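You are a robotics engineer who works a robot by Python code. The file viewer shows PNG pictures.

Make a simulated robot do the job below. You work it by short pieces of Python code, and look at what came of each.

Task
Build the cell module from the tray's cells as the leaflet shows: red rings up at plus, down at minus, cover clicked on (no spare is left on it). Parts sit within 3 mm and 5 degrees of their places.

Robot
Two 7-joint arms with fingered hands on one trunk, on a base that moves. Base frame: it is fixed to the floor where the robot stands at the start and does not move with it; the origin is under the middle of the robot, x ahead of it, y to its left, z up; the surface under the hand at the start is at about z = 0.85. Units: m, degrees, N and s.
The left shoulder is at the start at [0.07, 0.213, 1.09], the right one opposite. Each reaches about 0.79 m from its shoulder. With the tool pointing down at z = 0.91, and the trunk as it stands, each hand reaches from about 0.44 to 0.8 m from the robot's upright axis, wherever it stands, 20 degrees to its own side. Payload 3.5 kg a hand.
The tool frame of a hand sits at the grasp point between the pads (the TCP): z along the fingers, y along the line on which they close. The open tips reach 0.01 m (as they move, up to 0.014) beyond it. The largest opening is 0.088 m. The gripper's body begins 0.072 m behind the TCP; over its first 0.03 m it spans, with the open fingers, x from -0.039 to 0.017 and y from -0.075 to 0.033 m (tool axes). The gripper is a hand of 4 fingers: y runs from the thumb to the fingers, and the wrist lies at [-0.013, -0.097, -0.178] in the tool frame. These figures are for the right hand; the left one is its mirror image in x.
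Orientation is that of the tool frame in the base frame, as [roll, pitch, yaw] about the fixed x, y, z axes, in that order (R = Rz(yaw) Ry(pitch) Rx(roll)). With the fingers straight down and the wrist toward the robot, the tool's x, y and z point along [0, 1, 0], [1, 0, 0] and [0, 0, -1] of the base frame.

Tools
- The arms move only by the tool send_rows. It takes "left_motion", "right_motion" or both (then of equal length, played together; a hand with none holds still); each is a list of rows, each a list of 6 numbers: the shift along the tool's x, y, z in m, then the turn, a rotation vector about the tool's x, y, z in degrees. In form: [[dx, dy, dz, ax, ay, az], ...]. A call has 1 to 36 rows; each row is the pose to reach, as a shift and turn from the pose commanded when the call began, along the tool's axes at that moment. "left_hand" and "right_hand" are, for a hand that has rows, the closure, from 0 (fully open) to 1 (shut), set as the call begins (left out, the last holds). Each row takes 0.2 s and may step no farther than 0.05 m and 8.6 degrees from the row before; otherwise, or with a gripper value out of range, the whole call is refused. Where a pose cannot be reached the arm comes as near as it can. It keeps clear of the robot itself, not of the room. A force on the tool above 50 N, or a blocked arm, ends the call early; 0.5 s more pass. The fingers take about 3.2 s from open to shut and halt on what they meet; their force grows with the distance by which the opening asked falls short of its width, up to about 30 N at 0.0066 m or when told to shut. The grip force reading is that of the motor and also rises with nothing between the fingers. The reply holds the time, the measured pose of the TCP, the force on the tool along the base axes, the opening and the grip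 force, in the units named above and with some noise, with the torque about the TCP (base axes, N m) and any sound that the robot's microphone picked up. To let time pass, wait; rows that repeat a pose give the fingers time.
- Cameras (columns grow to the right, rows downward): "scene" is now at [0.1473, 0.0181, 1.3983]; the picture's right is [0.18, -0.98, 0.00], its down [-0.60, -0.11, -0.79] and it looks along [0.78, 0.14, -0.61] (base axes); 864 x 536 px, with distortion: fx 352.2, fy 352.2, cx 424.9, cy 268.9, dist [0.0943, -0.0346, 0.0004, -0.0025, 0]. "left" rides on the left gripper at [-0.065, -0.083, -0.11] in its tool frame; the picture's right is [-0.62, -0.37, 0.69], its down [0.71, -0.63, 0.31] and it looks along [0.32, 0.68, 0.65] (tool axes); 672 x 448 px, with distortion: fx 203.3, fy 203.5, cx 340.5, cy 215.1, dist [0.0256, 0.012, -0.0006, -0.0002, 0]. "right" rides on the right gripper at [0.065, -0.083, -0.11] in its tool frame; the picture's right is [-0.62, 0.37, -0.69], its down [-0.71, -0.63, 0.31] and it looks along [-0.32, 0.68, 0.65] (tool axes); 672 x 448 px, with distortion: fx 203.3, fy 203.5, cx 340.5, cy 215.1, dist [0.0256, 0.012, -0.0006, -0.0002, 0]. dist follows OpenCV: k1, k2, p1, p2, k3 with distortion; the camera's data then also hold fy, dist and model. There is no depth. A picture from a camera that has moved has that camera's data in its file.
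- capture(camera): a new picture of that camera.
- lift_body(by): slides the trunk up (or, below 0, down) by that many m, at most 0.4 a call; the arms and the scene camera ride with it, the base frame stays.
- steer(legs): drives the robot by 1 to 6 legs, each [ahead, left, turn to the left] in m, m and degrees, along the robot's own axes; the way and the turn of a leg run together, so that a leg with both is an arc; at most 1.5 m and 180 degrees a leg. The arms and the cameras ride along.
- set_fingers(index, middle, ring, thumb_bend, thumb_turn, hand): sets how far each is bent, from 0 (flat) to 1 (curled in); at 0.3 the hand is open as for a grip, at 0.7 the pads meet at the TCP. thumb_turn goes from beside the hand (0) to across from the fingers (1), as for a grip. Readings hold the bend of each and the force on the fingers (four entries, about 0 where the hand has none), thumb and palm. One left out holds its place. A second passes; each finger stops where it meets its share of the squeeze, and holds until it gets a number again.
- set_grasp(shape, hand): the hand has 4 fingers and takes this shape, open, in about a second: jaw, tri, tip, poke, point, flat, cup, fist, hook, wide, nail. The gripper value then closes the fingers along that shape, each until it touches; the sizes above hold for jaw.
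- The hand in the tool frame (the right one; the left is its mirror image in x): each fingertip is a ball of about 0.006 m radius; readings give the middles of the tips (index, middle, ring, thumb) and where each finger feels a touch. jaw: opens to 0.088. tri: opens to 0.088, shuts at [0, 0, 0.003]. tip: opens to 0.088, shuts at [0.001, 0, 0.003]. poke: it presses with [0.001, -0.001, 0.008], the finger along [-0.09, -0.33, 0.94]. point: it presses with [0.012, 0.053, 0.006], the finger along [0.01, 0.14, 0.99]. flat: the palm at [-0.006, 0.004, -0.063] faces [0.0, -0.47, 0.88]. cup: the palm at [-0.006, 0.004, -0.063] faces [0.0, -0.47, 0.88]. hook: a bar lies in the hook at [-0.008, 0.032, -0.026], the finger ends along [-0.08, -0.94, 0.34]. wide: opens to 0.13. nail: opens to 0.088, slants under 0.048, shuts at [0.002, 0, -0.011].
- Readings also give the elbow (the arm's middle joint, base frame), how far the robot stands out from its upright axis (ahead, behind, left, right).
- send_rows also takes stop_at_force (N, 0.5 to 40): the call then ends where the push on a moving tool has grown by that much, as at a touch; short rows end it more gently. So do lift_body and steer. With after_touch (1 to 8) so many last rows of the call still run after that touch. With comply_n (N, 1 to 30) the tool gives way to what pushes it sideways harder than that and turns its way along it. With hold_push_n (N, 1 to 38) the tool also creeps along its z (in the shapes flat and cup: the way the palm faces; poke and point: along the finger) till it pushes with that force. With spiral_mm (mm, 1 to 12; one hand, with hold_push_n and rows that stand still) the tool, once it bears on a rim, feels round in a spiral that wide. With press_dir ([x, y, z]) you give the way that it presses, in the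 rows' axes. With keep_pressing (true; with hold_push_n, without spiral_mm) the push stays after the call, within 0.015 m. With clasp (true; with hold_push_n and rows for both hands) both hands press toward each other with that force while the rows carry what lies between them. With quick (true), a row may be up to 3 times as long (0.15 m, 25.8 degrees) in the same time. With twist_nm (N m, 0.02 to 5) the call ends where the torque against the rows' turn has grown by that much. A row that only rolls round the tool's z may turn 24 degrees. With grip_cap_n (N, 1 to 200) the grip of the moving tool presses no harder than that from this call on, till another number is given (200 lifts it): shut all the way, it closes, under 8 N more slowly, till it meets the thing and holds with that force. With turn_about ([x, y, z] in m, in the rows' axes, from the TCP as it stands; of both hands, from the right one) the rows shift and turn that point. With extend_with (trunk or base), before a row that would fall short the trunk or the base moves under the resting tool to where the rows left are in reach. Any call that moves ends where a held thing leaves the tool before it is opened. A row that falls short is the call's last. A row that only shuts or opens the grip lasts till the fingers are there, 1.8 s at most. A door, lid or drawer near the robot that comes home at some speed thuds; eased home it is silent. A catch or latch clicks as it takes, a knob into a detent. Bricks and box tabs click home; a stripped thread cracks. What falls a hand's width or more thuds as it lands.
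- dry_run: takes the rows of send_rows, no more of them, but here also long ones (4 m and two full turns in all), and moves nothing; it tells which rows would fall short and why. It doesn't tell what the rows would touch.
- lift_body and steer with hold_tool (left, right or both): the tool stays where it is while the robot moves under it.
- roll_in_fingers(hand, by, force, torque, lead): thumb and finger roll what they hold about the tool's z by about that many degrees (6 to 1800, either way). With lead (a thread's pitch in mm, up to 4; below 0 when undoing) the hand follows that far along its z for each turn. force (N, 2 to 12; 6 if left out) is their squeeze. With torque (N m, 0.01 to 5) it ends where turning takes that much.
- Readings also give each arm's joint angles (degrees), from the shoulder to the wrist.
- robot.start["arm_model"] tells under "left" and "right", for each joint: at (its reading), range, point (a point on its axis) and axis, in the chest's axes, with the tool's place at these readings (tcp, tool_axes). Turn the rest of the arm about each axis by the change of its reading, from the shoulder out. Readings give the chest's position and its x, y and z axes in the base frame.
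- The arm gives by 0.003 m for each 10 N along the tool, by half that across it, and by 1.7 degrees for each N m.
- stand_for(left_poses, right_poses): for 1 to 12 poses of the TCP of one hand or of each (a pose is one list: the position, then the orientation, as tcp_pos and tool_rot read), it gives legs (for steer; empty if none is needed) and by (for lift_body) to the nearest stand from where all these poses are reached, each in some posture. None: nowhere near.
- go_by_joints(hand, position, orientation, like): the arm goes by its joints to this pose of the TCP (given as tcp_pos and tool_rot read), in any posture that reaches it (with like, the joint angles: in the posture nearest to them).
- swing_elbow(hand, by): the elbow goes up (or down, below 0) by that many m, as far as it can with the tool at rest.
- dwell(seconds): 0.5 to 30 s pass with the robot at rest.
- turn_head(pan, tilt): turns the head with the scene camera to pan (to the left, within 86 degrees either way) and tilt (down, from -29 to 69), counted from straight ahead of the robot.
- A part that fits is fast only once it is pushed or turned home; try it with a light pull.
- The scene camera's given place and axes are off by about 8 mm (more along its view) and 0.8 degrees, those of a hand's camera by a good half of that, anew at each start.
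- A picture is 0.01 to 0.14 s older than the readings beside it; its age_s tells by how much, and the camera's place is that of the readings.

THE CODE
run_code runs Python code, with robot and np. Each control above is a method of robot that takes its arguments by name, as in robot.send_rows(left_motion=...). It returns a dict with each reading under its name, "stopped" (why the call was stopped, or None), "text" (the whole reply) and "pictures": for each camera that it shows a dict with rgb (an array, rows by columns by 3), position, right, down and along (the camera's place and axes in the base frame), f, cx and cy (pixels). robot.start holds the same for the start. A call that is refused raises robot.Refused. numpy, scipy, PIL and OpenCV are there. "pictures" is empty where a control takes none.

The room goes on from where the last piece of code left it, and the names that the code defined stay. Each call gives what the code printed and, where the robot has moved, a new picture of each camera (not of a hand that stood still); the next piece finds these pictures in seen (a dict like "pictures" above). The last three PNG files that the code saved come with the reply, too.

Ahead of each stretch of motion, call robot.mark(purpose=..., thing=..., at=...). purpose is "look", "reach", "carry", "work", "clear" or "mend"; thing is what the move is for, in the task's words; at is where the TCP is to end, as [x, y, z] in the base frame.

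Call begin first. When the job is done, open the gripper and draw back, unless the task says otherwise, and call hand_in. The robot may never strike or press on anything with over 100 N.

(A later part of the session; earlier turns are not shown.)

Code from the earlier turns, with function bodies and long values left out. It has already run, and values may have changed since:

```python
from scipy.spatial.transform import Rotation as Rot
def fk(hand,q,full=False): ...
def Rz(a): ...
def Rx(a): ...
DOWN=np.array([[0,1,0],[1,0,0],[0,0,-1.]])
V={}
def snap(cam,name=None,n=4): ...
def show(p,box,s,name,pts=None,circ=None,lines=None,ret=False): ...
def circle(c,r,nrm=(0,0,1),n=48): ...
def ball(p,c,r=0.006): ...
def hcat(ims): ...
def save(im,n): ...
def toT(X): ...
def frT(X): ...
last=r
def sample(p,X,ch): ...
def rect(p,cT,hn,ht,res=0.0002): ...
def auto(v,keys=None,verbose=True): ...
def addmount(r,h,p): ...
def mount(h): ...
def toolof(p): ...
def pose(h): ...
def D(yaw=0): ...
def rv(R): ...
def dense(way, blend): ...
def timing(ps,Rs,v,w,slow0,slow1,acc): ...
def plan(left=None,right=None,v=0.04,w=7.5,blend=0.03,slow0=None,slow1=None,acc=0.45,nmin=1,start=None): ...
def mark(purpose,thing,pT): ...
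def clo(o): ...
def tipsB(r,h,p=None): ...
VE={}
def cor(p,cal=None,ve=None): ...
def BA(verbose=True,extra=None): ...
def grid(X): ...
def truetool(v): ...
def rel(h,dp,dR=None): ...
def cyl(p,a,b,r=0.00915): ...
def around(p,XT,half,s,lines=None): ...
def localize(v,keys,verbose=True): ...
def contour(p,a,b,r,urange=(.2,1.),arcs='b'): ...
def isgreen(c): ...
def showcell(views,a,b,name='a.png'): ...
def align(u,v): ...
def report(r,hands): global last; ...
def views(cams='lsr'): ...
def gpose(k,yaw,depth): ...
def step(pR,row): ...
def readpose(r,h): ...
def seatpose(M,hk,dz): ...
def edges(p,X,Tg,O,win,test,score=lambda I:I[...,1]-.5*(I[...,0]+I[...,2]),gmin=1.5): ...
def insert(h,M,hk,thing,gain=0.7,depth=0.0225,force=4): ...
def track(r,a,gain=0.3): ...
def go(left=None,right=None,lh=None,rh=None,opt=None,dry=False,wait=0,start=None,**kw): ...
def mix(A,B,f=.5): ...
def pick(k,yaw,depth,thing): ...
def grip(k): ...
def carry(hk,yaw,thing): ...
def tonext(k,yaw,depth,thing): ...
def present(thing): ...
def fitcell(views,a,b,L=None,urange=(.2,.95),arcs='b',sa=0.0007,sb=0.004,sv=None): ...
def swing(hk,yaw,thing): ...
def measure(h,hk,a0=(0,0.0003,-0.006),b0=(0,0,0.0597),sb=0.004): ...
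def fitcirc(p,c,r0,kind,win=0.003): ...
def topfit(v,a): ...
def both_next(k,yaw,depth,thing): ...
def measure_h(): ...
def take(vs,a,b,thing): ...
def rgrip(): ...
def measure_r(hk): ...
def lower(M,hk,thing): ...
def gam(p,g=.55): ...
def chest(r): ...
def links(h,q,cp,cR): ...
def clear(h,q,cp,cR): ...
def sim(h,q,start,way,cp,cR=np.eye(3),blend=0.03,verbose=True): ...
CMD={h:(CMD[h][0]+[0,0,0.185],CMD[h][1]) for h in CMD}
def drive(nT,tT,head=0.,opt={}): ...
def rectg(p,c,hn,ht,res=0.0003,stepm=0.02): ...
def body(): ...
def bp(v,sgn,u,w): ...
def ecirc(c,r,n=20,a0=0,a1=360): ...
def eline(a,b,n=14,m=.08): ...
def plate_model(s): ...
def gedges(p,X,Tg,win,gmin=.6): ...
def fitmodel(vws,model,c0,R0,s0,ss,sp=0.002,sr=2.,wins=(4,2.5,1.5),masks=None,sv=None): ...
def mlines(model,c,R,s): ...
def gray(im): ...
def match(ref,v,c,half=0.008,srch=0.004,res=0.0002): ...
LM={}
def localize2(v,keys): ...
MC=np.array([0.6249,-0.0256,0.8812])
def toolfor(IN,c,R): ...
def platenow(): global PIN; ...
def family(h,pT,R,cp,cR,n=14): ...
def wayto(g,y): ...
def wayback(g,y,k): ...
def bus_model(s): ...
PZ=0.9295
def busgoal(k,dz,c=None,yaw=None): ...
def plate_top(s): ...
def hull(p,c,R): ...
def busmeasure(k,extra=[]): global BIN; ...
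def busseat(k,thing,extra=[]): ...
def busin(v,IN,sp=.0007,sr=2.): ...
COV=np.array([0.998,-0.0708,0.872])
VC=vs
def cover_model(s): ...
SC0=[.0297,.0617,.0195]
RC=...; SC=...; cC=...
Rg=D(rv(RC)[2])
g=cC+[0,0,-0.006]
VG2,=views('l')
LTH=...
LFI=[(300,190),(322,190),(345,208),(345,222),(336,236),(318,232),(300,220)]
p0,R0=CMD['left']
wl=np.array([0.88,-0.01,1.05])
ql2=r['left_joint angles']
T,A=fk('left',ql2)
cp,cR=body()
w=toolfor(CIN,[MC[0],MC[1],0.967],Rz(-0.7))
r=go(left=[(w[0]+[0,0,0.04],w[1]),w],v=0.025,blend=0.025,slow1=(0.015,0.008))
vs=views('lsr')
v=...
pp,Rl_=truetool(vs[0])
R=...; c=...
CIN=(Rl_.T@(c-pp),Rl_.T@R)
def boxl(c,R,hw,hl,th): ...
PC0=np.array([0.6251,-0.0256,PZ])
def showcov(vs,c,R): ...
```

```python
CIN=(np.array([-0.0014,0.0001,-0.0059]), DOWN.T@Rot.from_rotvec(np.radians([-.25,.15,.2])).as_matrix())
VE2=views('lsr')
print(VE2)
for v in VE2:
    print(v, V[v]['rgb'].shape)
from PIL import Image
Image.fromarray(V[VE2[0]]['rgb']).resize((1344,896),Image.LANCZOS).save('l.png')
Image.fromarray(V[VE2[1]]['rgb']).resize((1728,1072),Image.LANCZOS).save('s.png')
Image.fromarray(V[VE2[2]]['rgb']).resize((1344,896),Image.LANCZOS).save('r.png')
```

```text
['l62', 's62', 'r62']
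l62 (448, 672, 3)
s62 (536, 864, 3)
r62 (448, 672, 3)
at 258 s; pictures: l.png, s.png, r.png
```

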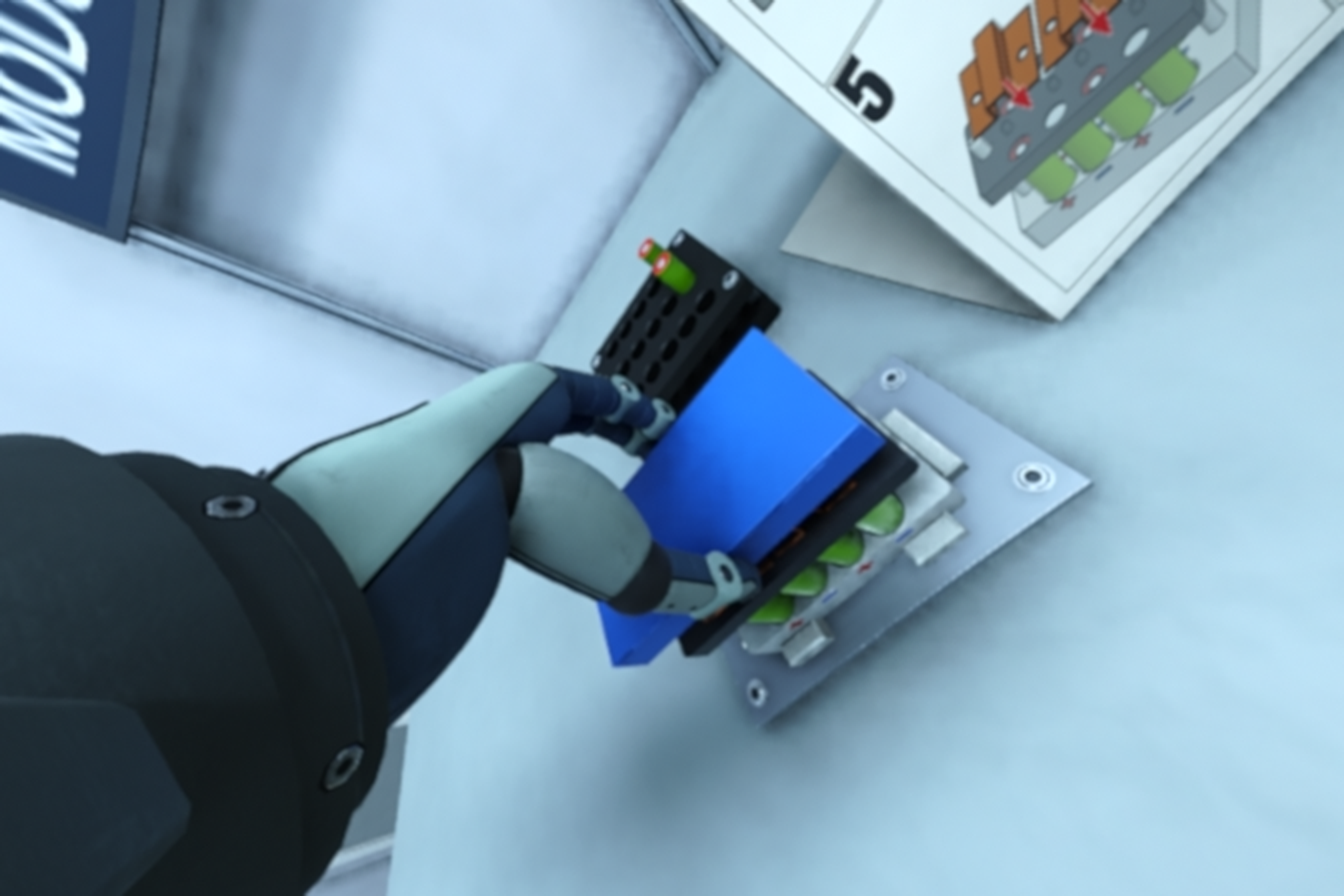

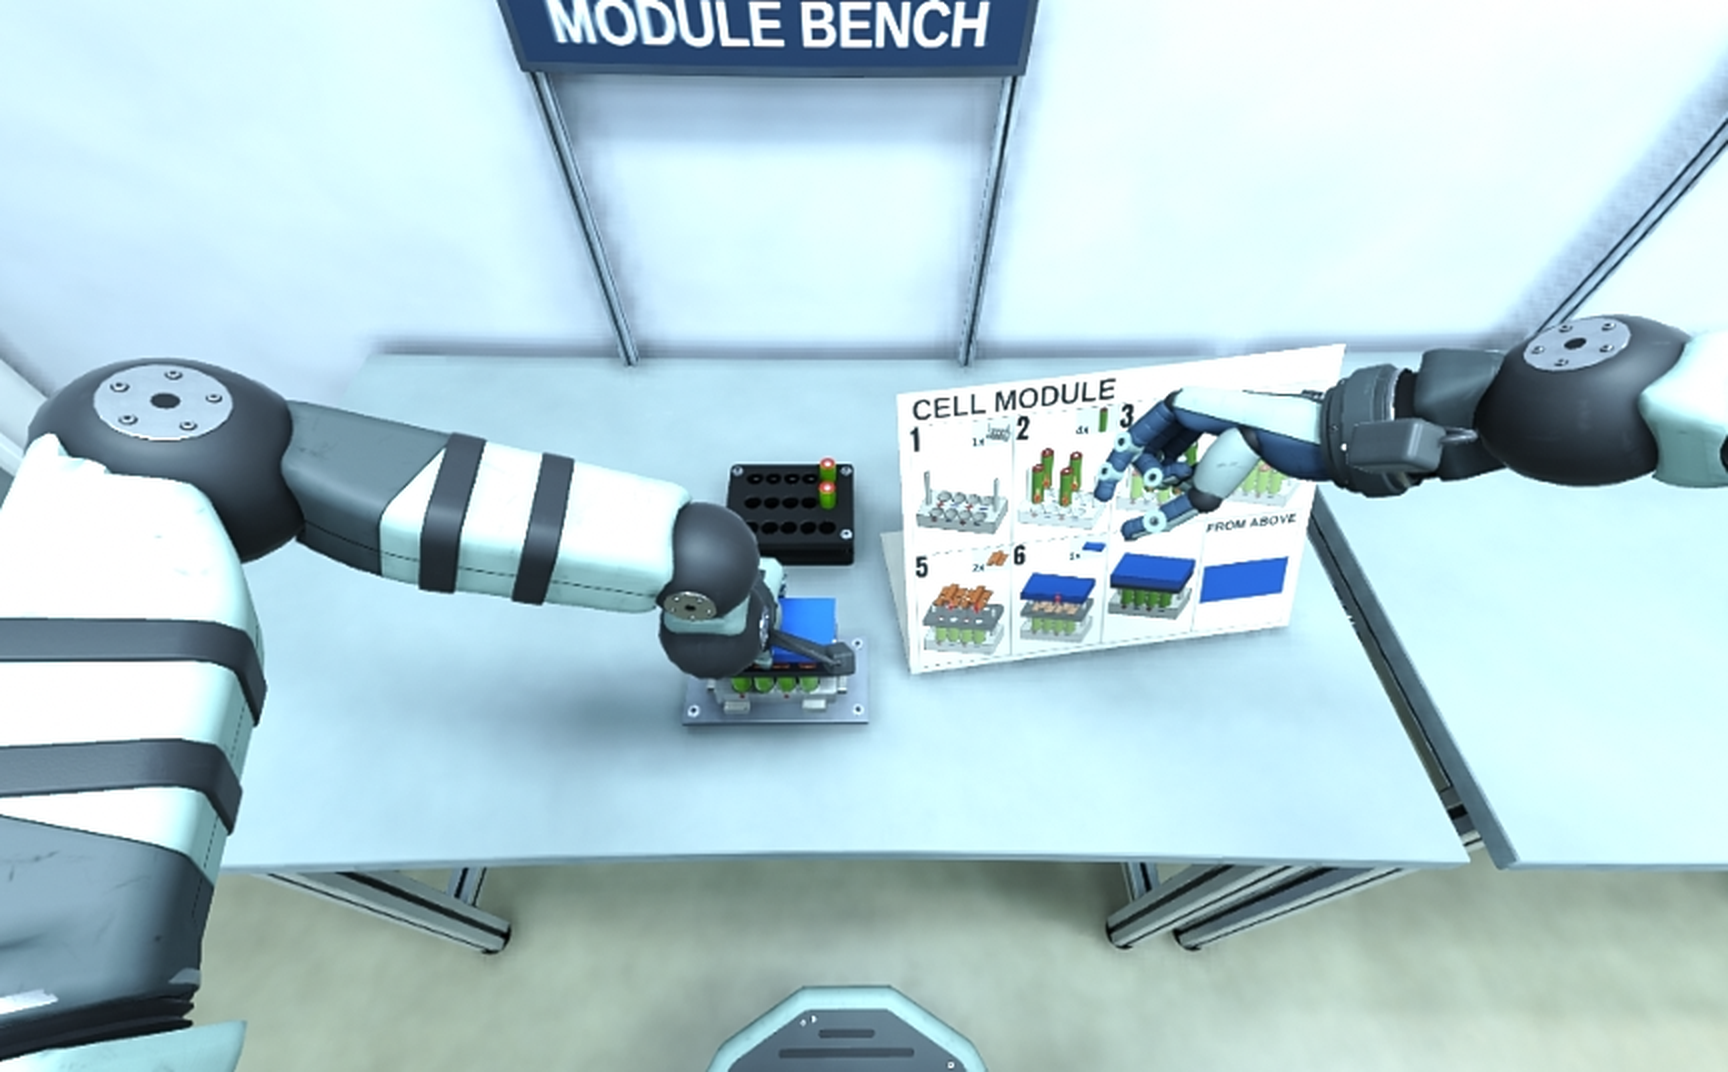

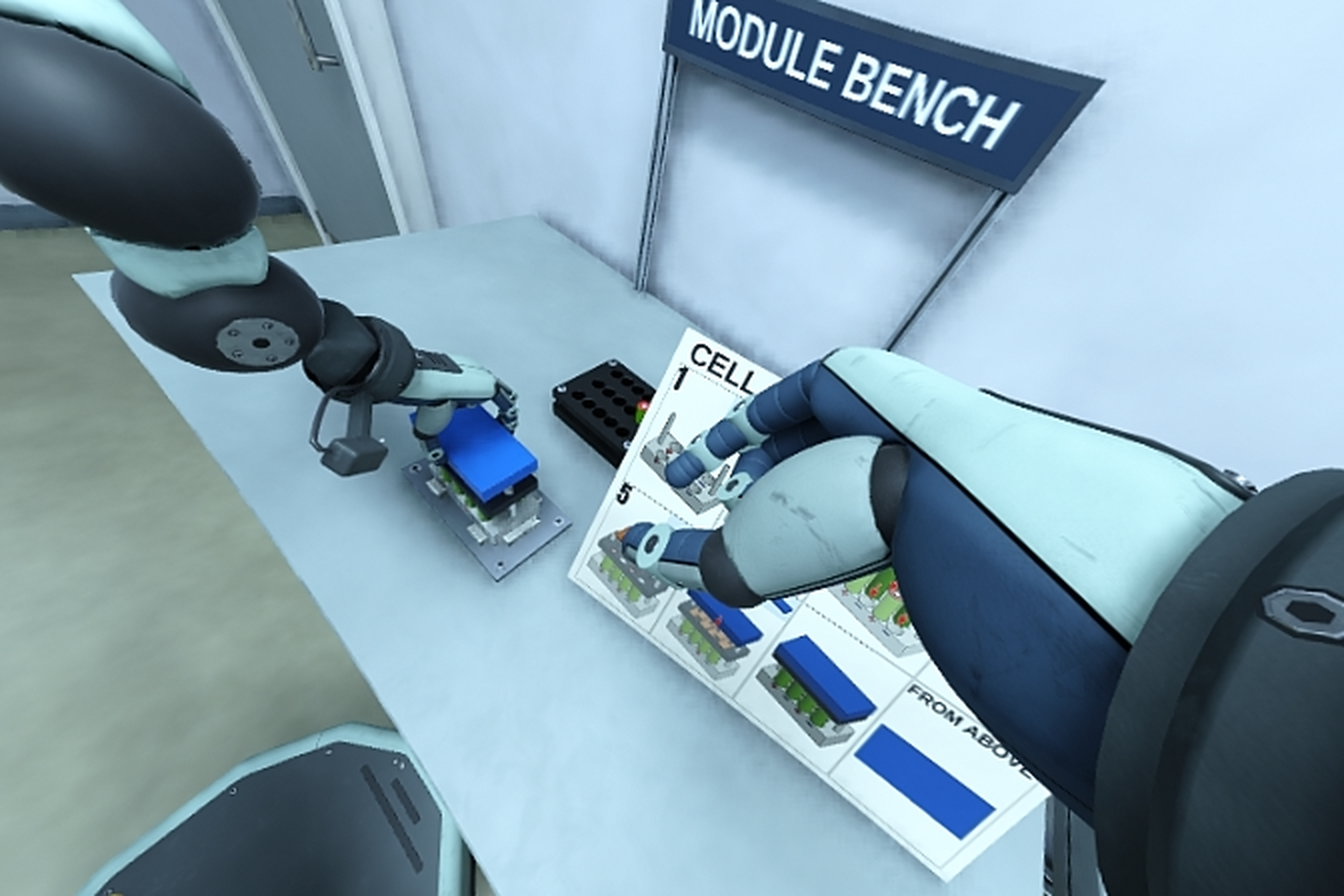

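```python
VD=VE2
for v in VD: localize2(v,[])
pt,Rt=truetool(VD[0]); c=pt+Rt@CIN[0]; R=Rt@CIN[1]
print(pt,rv(Rt@DOWN.T),c,rv(R),CMD['left'][0],rv(CMD['left'][1]@DOWN.T))
print({k:(a,np.round(b,4)) for k,(a,b) in LM.items()})
showcov(VD,c,R)
```

```text
l62 ['scr_fr'] res [0.03] [-0.4  0.2 -0.1] [0.06 0.1  0.01]
s62 ['scr_fr'] res [0.07] [-0.1 -0.  -0. ] [-0.02  0.05 -0.01]
r62 no features
[ 0.6255 -0.025   0.9593] [ 0.3821 -0.0848 -0.8807] [ 0.6256 -0.0265  0.9652] [ 0.1332  0.0664 -0.6803] [ 0.6254 -0.0242  0.9607] [ 0.3008 -0.2727 -0.9164]
{'scr_fl': ('r24', array([0.589 , 0.0588, 0.8594])), 'scr_fr': ('r24', array([ 0.5877, -0.1084,  0.8614])), 'scr_bl': ('r24', array([0.6658, 0.0591, 0.8589]))}
at 258 s; pictures: a.png
```

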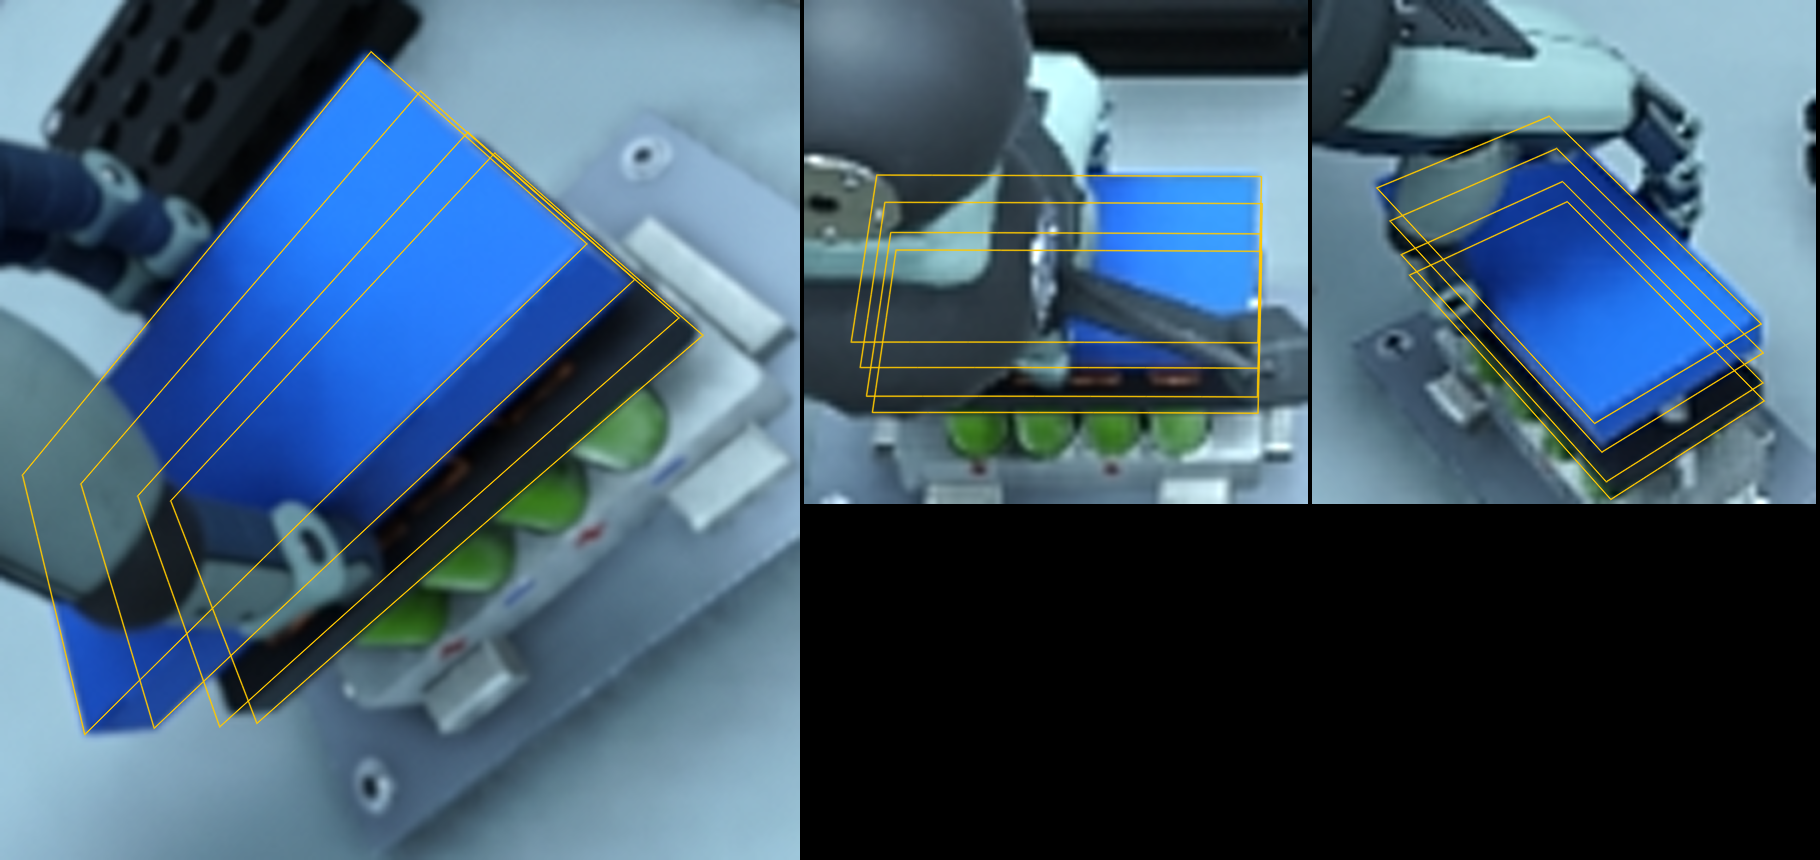

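```python
CT=np.array([0.6250,-0.0258,0.9465]); RT_=Rz(-.7)
w1=toolfor(CIN,CT+[0,0,0.015],RT_); w2=toolfor(CIN,CT+[0,0,-0.001],RT_)
mark('carry','cover',w2[0])
st=mix(CMD['left'],truetool(VD[0]),0.7)
r=go(left=[w1,w2],start={'left':st},v=0.004,w=1,blend=0.001,acc=0.8,opt=dict(stop_at_force=5))
print(r['text'])
VD=views('lsr')
for v in VD: localize2(v,[])
pt,Rt=truetool(VD[0]); c=pt+Rt@CIN[0]; R=Rt@CIN[1]
print(pt,rv(Rt@DOWN.T),c,rv(R))
showcov(VD,c,R)
```

```text
time: 259.7
  left p [ 0.6251 -0.0244  0.9418] z [ 0.005  0.004 -1.   ] F [-0.3  1.3  1.3] open 0.0504 ff [8.6, 9.7, 0.1, 0.1, 17.7, 0.0] q [ 97.  18.  60. 112.  63.  41.   1.]
    touch [[-0.0067, 0.0299, 0.0028], [0.0069, 0.0297, 0.0028], None, [0.0004, -0.0296, 0.0024]]
    cam-cmd [ 0.2 -0.6  1.3] [ 0.02 -0.01  0.09] read-cmd [-0.  -0.4  0.5] [-0.09 -0.02  0.02]
time: 259.7
left_tcp_pos: [0.6137, 0.1202, 0.9411]
left_tool_rot: [179.7, -0.1, 102.4]
left_wrist_force: [-0.6, 1.2, 1.3]
left_torque: [0.0, 0.03, 0.01]
left_opening: 0.0504
left_finger_force: 18.3
left_shape: tri
left_bend: [0.45, 0.45, 1.0, 0.5, 1.0]
left_finger forces: [8.6, 9.7, 0.1, 0.1, 17.7, 0.0]
left_fingertips: [[-0.0068, 0.0332, 0.003], [0.007, 0.0329, 0.002], [0.0226, -0.0044, -0.0554], [-0.0001, -0.0332, 0.0023]]
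left_touch: [[-0.0067, 0.0299, 0.0028], [0.0069, 0.0297, 0.0028], -, [0.0004, -0.0296, 0.0024]]
left_joint angles: [97.2, 18.1, 60.5, 112.1, 62.9, 40.9, 0.9]
left_elbow: [0.4531, 0.2959, 1.2946]
right_tcp_pos: [0.6288, -0.1358, 1.1952]
right_tool_rot: [179.9, -35.1, 121.6]
right_wrist_force: [0.3, -0.1, -0.4]
right_torque: [0.02, 0.0, -0.02]
right_opening: 0.0201
right_finger_force: 0.1
right_shape: tip
right_bend: [0.61, 0.93, 0.95, 0.62, 1.0]
right_finger forces: [0.1, 0.1, 0.0, 0.0, 0.0, 0.0]
right_fingertips: [[0.0004, 0.0161, 0.0024], [-0.0072, -0.0037, -0.0403], [-0.0211, -0.0058, -0.047], [0.0006, -0.017, 0.0021]]
right_joint angles: [149.0, 72.3, 45.5, 124.8, 39.2, -20.2, -31.4]
right_elbow: [0.4246, -0.5016, 1.3598]
left joints allow a turn about the tool's z of: [200.0, -90.0]
trunk travel left (down, up): [-0.838, 0.002]
robot x, y, heading: [0.1707, -0.0585, 13.1]
stands out: [0.531, 0.265, 0.345, 0.562]
chest position: [0.174, -0.0573, 1.2757]
chest axes: [[0.9736, 0.2282, -0.0028], [-0.2282, 0.9736, 0.0012], [0.0029, -0.0005, 1.0]]
head pan, tilt: [0.0, 52.0]
l63 ['scr_fr'] res [0.03] [-0.5 -0.4 -0.1] [-0.08  0.1  -0.03]
s63 ['scr_fr'] res [0.06] [-0.1 -0.  -0. ] [-0.02  0.04 -0.01]
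r63 ['scr_fr'] res [0.03] [-0.1 -0.1 -0.1] [-0.04  0.08  0.03]
[ 0.6245 -0.025   0.9415] [ 0.1383 -0.191  -0.8661] [ 0.6245 -0.0264  0.9474] [-0.1109 -0.0394 -0.6664]
at 260 s; pictures: scene, left, a.png
```

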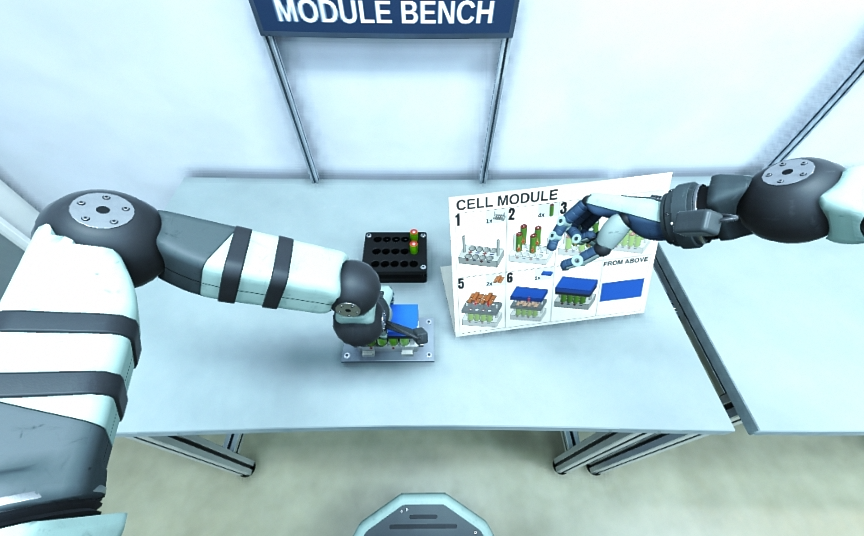

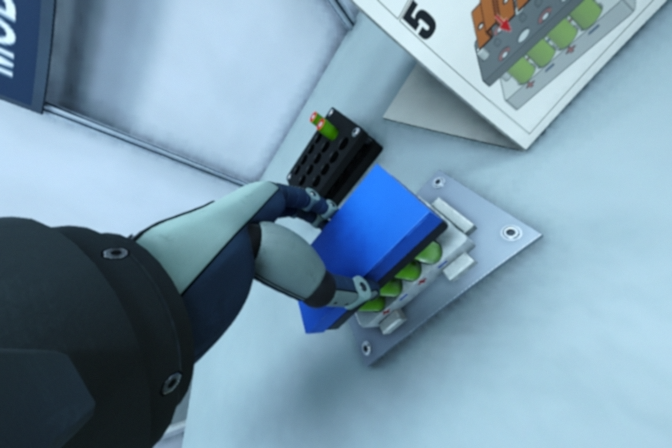

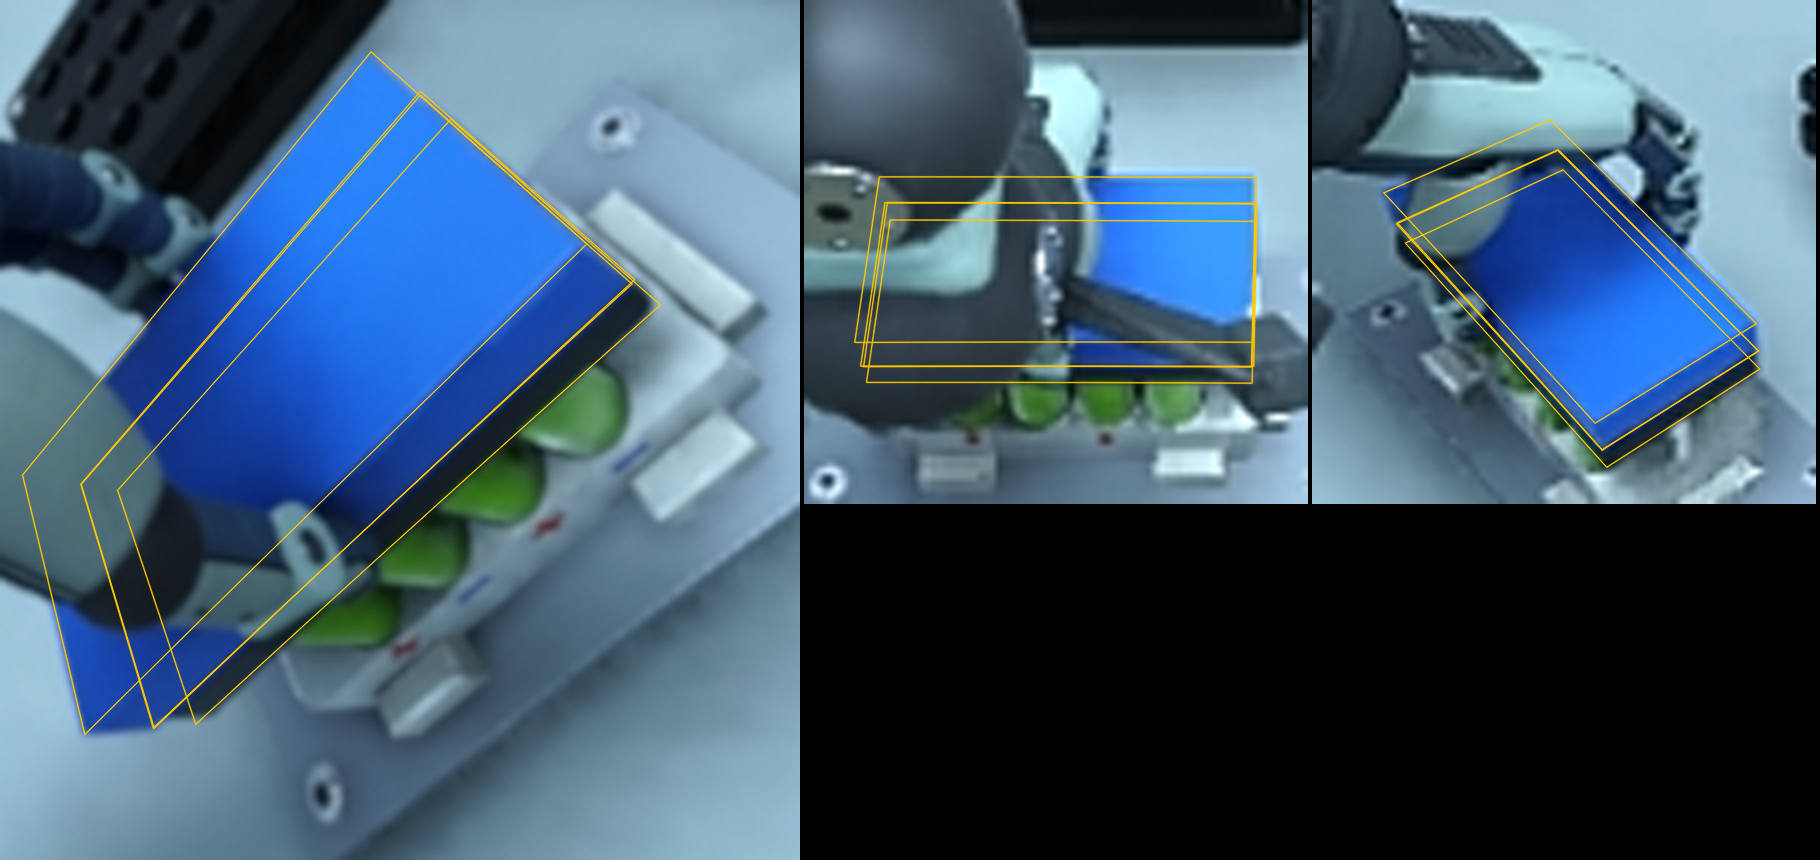

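```python
mark('work','cover',w2[0]+[0,0,-0.002])
r=robot.send_rows(left_motion=[[0.]*6]*8,hold_push_n=16)
report(r,['left']); print(r['text'][:900])
VD=views('lsr')
for v in VD: localize2(v,[])
pt,Rt=truetool(VD[0]); c=pt+Rt@CIN[0]; R=Rt@CIN[1]
print(pt,rv(Rt@DOWN.T),c,rv(R))
showcov(VD,CT,RT_)
```

```text
time: 261.4 | heard: snap
  left p [ 0.6249 -0.0248  0.9382] z [ 0.009  0.001 -1.   ] F [ 0.1 -0.4 15. ] open 0.0498 ff [8.6, 9.8, 0.0, 0.0, 18.4, 0.0] q [ 97.  18.  60. 111.  62.  41.   0.]
    touch [[-0.0071, 0.0297, 0.0029], [0.0077, 0.0305, 0.0034], None, [0.0013, -0.0301, 0.0021]]
time: 261.4
left_tcp_pos: [0.6142, 0.1186, 0.9386]
left_tool_rot: [179.4, -0.1, 102.7]
left_wrist_force: [0.2, -0.4, 15.0]
left_mean force: [0.38, 0.68, 12.97]
left_torque: [-0.03, 0.09, 0.05]
left_opening: 0.0498
left_finger_force: 17.9
left_shape: tri
left_bend: [0.45, 0.46, 1.0, 0.52, 1.0]
left_finger forces: [8.6, 9.8, 0.0, 0.0, 18.4, 0.0]
left_fingertips: [[-0.0068, 0.0332, 0.003], [0.0083, 0.0336, 0.0029], [0.0226, -0.0044, -0.0554], [0.0018, -0.0322, 0.0018]]
left_touch: [[-0.0071, 0.0297, 0.0029], [0.0077, 0.0305, 0.0034], -, [0.0013, -0.0301, 0.0021]]
left_joint angles: [96.7, 18.0, 60.2, 111.4, 62.0, 41.3, 0.2]
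left_elbow: [0.4555, 0.2974, 1.2929]
right_tcp_pos: [0.6269, -0.135, 1.1951]
right_tool_rot: [179.9, -35.1, 121.6]
right_wrist_force: [0.8, 0.4, 0.0]
right_mean force: [-0.06, 0.08, 0.13]
right_torque: [0.02, 0.0, -0.01]
right_opening: 0.0201
right_finger_force: 0.0
righ
l64 ['scr_fr'] res [0.03] [-0.  -0.6  0. ] [-0.1   0.   -0.03]
s64 ['scr_fr'] res [0.06] [-0.1 -0.1 -0. ] [-0.03  0.04 -0.01]
r64 no features
[ 0.6249 -0.0256  0.9381] [-0.0216 -0.4831 -0.697 ] [ 0.6249 -0.027   0.944 ] [-0.2715 -0.3315 -0.4981]
at 261 s; pictures: scene, a.png
```

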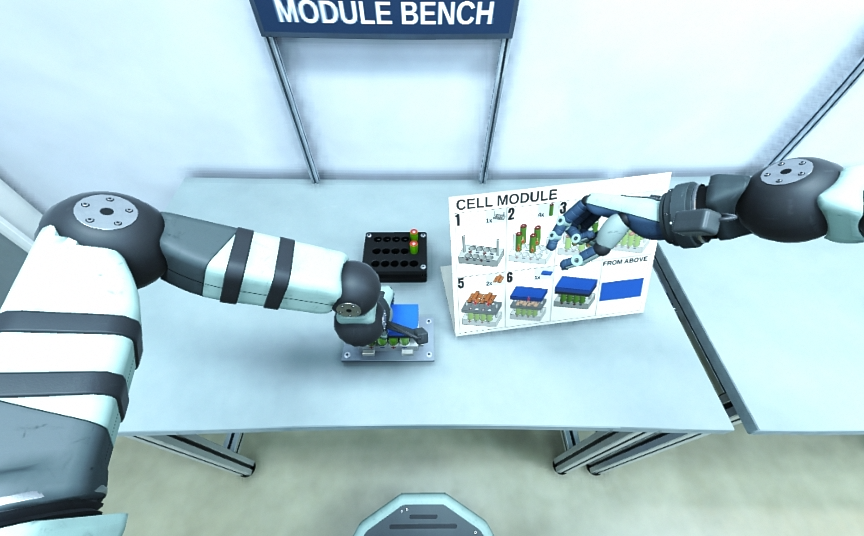

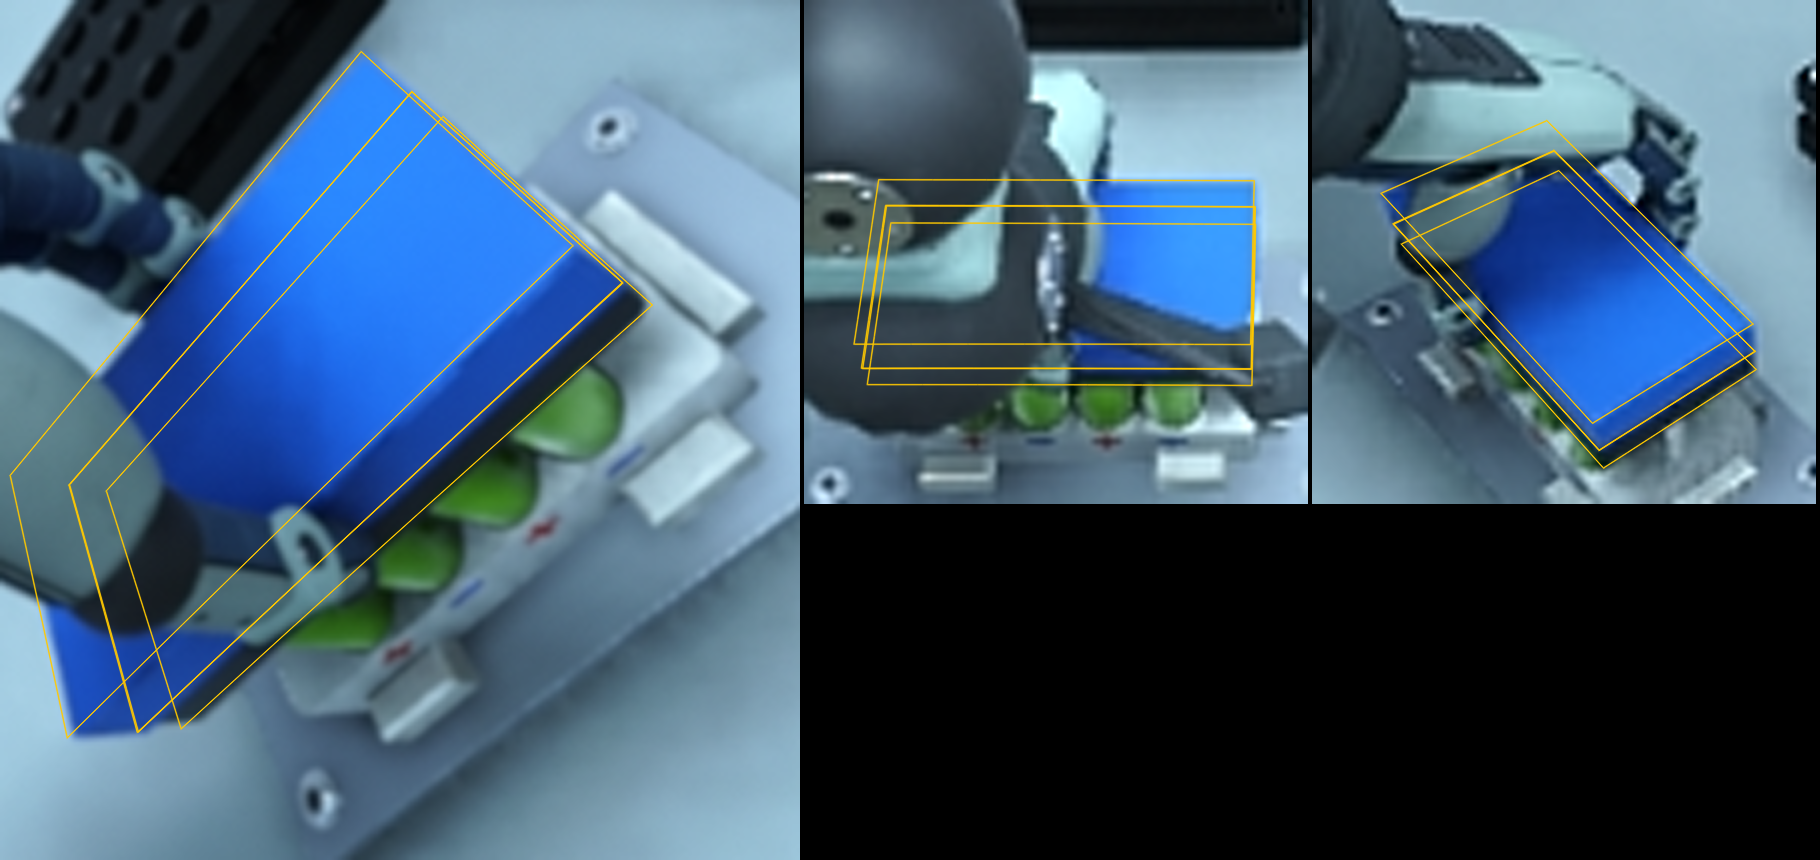

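```python
r0=robot.capture(camera='left'); print({k:r0[k] for k in r0 if k.startswith('left_') and ('force' in k or 'tcp' in k)})
mark('work','cover',np.array([0.625,-0.0246,0.9405]))
rows=[[0,0,-z,0,0,0] for z in (0.0015,0.003,0.0045,0.0055,0.006,0.006,0.006)]
r=robot.send_rows(left_motion=rows)
report(r,['left']); print(r.get('left_mean force'), r['left_torque'], r['left_tcp_pos'])
```

```text
{}
time: 262.9
  left p [ 0.6238 -0.0245  0.9389] z [ 0.005  0.002 -1.   ] F [ 1.6 -1.2  3.1] open 0.0498 ff [9.3, 9.5, 0.1, 0.0, 17.5, 0.0] q [ 97.  18.  60. 112.  62.  41.   1.]
    touch [[-0.0068, 0.0301, 0.0023], [0.0071, 0.0298, 0.0034], None, [-0.0001, -0.0296, 0.0021]]
[1.48, -0.87, 3.88] [-0.01, 0.05, 0.0] [0.6143, 0.1193, 0.9398]
at 263 s; pictures: scene
```

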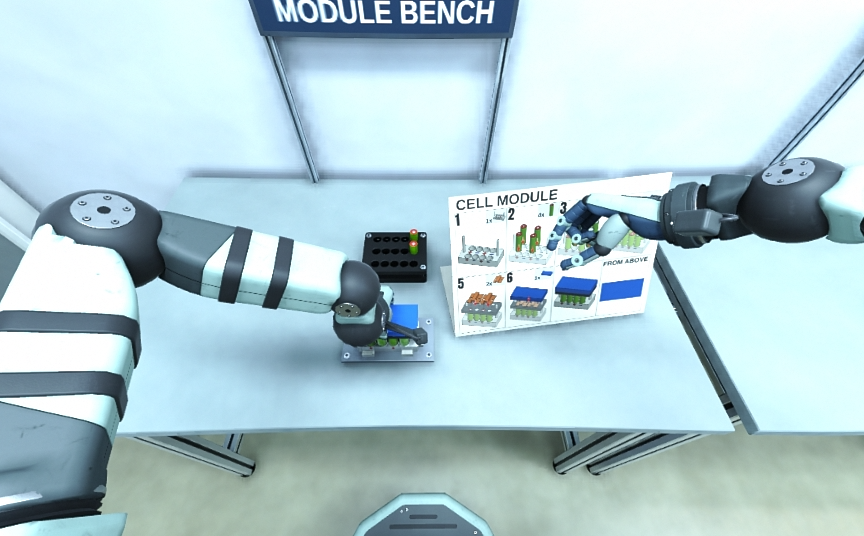

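```python
rows=[[0,0,-z,0,0,0] for z in (0.0012,0.0024,0.0035,0.0035,0.0035)]
r=robot.send_rows(left_motion=rows)
report(r,['left']); print(r.get('left_mean force'), r['left_torque'], r['left_tcp_pos'])
VD=views('lsr')
for v in VD: localize2(v,[])
pt,Rt=truetool(VD[0]); c=pt+Rt@CIN[0]; R=Rt@CIN[1]
print(pt,rv(Rt@DOWN.T),c,rv(R))
save(hcat([show(cor(VD[0]),(285,150,485,365),4,'',ret=True,lines=[]),around(cor(VD[1]),CT,42,6,[]),around(cor(VD[2]),CT,42,6,[])]),'a.png')
```

```text
time: 264.0
  left p [ 0.6246 -0.0232  0.9402] z [ 0.004  0.003 -1.   ] F [ 2.1 -1.9 -0.7] open 0.0498 ff [9.5, 9.4, 0.1, 0.1, 16.8, 0.0] q [ 97.  18.  60. 112.  63.  41.   1.]
    touch [[-0.0082, 0.0301, 0.0033], [0.0069, 0.0307, 0.0038], None, [0.0007, -0.0297, 0.0026]]
[2.32, -0.88, -0.55] [-0.03, 0.04, 0.03] [0.6129, 0.1194, 0.9411]
l65 ['scr_fr'] res [0.03] [-0.4 -1.  -0. ] [-0.15  0.07 -0.03]
s65 no features
r65 ['scr_fr'] res [0.01] [-0.   0.1  0. ] [0.03 0.02 0.01]
[ 0.6241 -0.0246  0.9399] [ 0.054  -0.1529 -0.8358] [ 0.6242 -0.026   0.9458] [-0.1952 -0.0012 -0.6361]
at 264 s; pictures: scene, a.png
```

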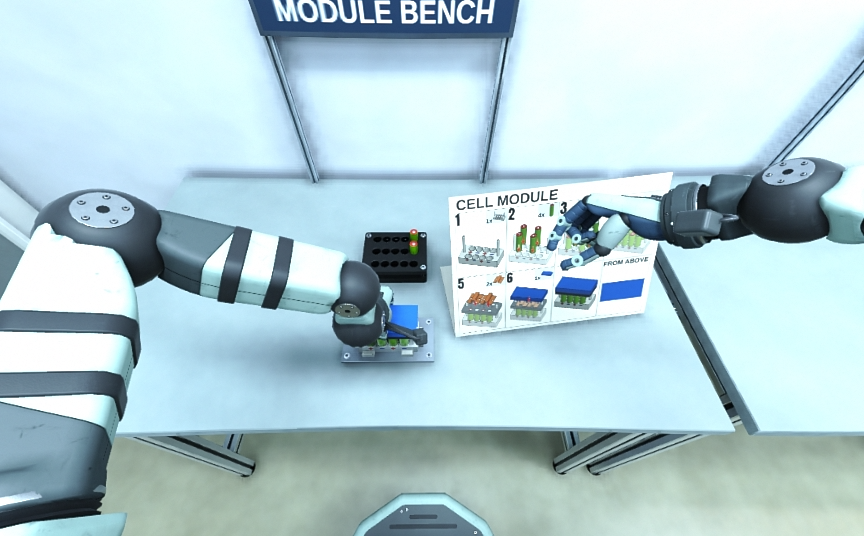

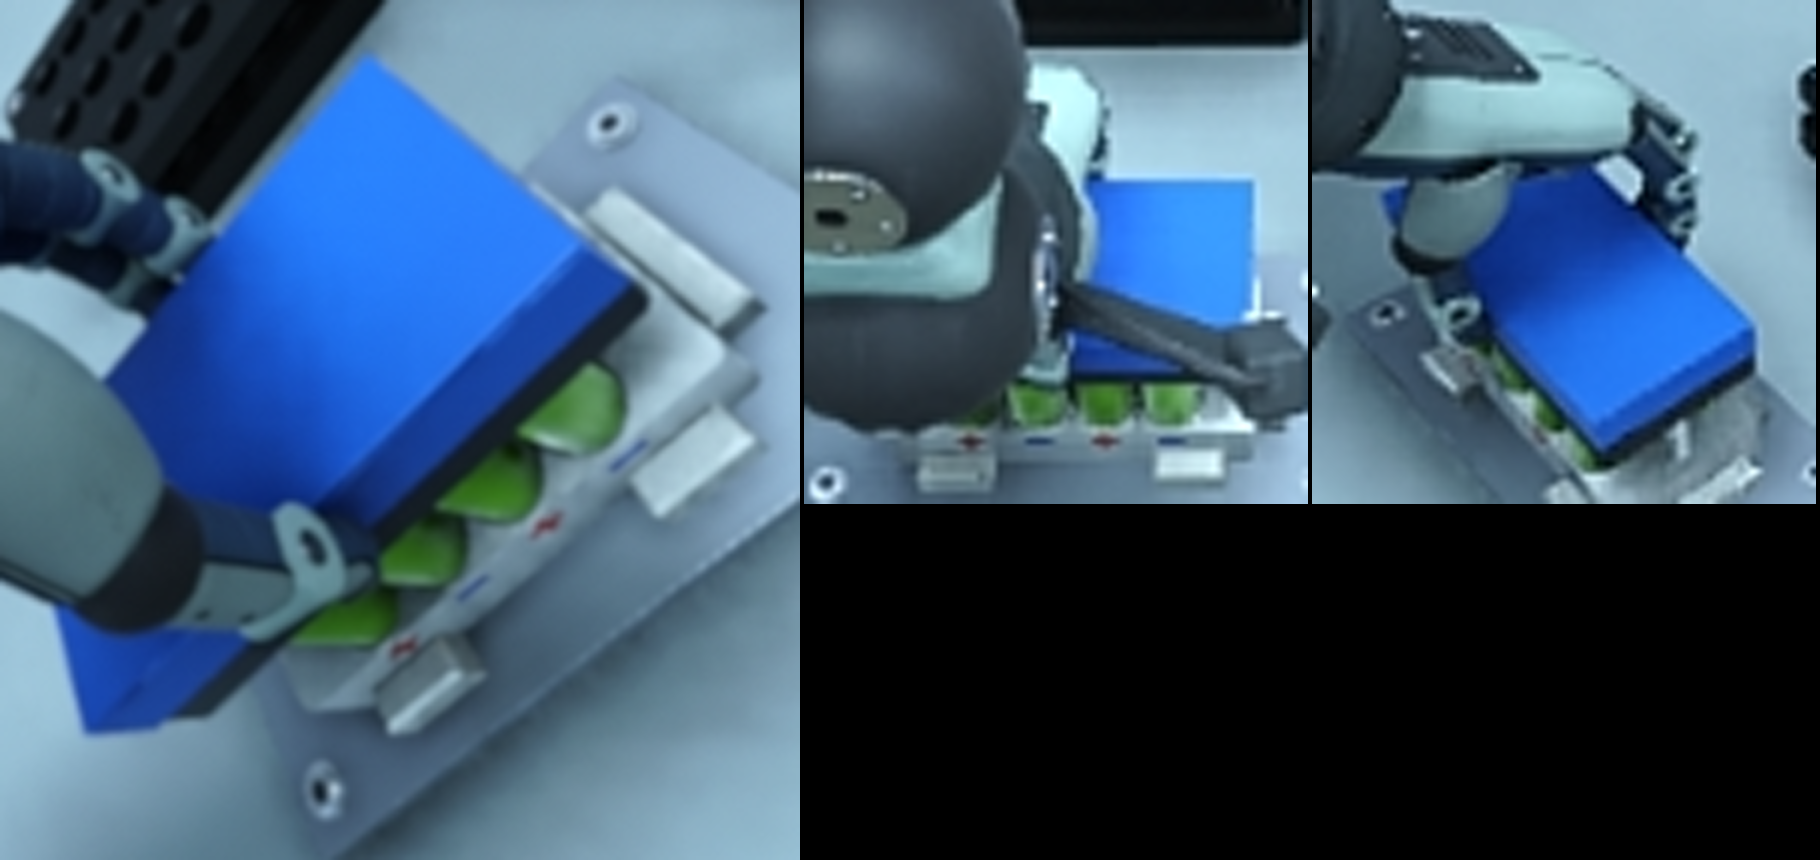

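```python
rows=[[-0.0006*f,0.0007*f,-0.0025*f,0,0,0] for f in (0.4,0.8,1,1,1)]
r=robot.send_rows(left_motion=rows)
report(r,['left']); print(r.get('left_mean force'), r['left_torque'], r['left_tcp_pos'])
VD=views('lsr')
for v in VD: localize2(v,[])
pt,Rt=truetool(VD[0]); c=pt+Rt@CIN[0]; R=Rt@CIN[1]
print(pt,rv(Rt@DOWN.T),c,rv(R))
save(hcat([show(cor(VD[0]),(285,150,485,365),4,'',ret=True,lines=[]),around(cor(VD[1]),CT,42,6,[]),around(cor(VD[2]),CT,42,6,[])]),'a.png')
```

```text
time: 265.1
  left p [ 0.6248 -0.0253  0.9411] z [ 0.002  0.004 -1.   ] F [-0.3 -0.4 -6.8] open 0.0497 ff [8.4, 8.6, 0.0, 0.0, 17.1, 0.0] q [ 98.  18.  60. 112.  63.  41.   1.]
    touch [[-0.0073, 0.0305, 0.0029], [0.0072, 0.0303, 0.0033], None, [-0.0003, -0.0299, 0.002]]
[-0.27, -0.08, -6.28] [0.0, 0.01, -0.01] [0.6137, 0.1186, 0.9423]
l66 ['scr_fr'] res [0.01] [-0.3  0.  -0.1] [ 0.    0.06 -0.  ]
s66 ['scr_fr'] res [0.06] [-0.1 -0.  -0. ] [-0.03  0.04 -0.01]
r66 no features
[ 0.6244 -0.0253  0.941 ] [ 0.2274 -0.0546 -0.7399] [ 0.6245 -0.0268  0.9469] [-0.0217  0.0966 -0.5398]
at 265 s; pictures: scene, a.png
```

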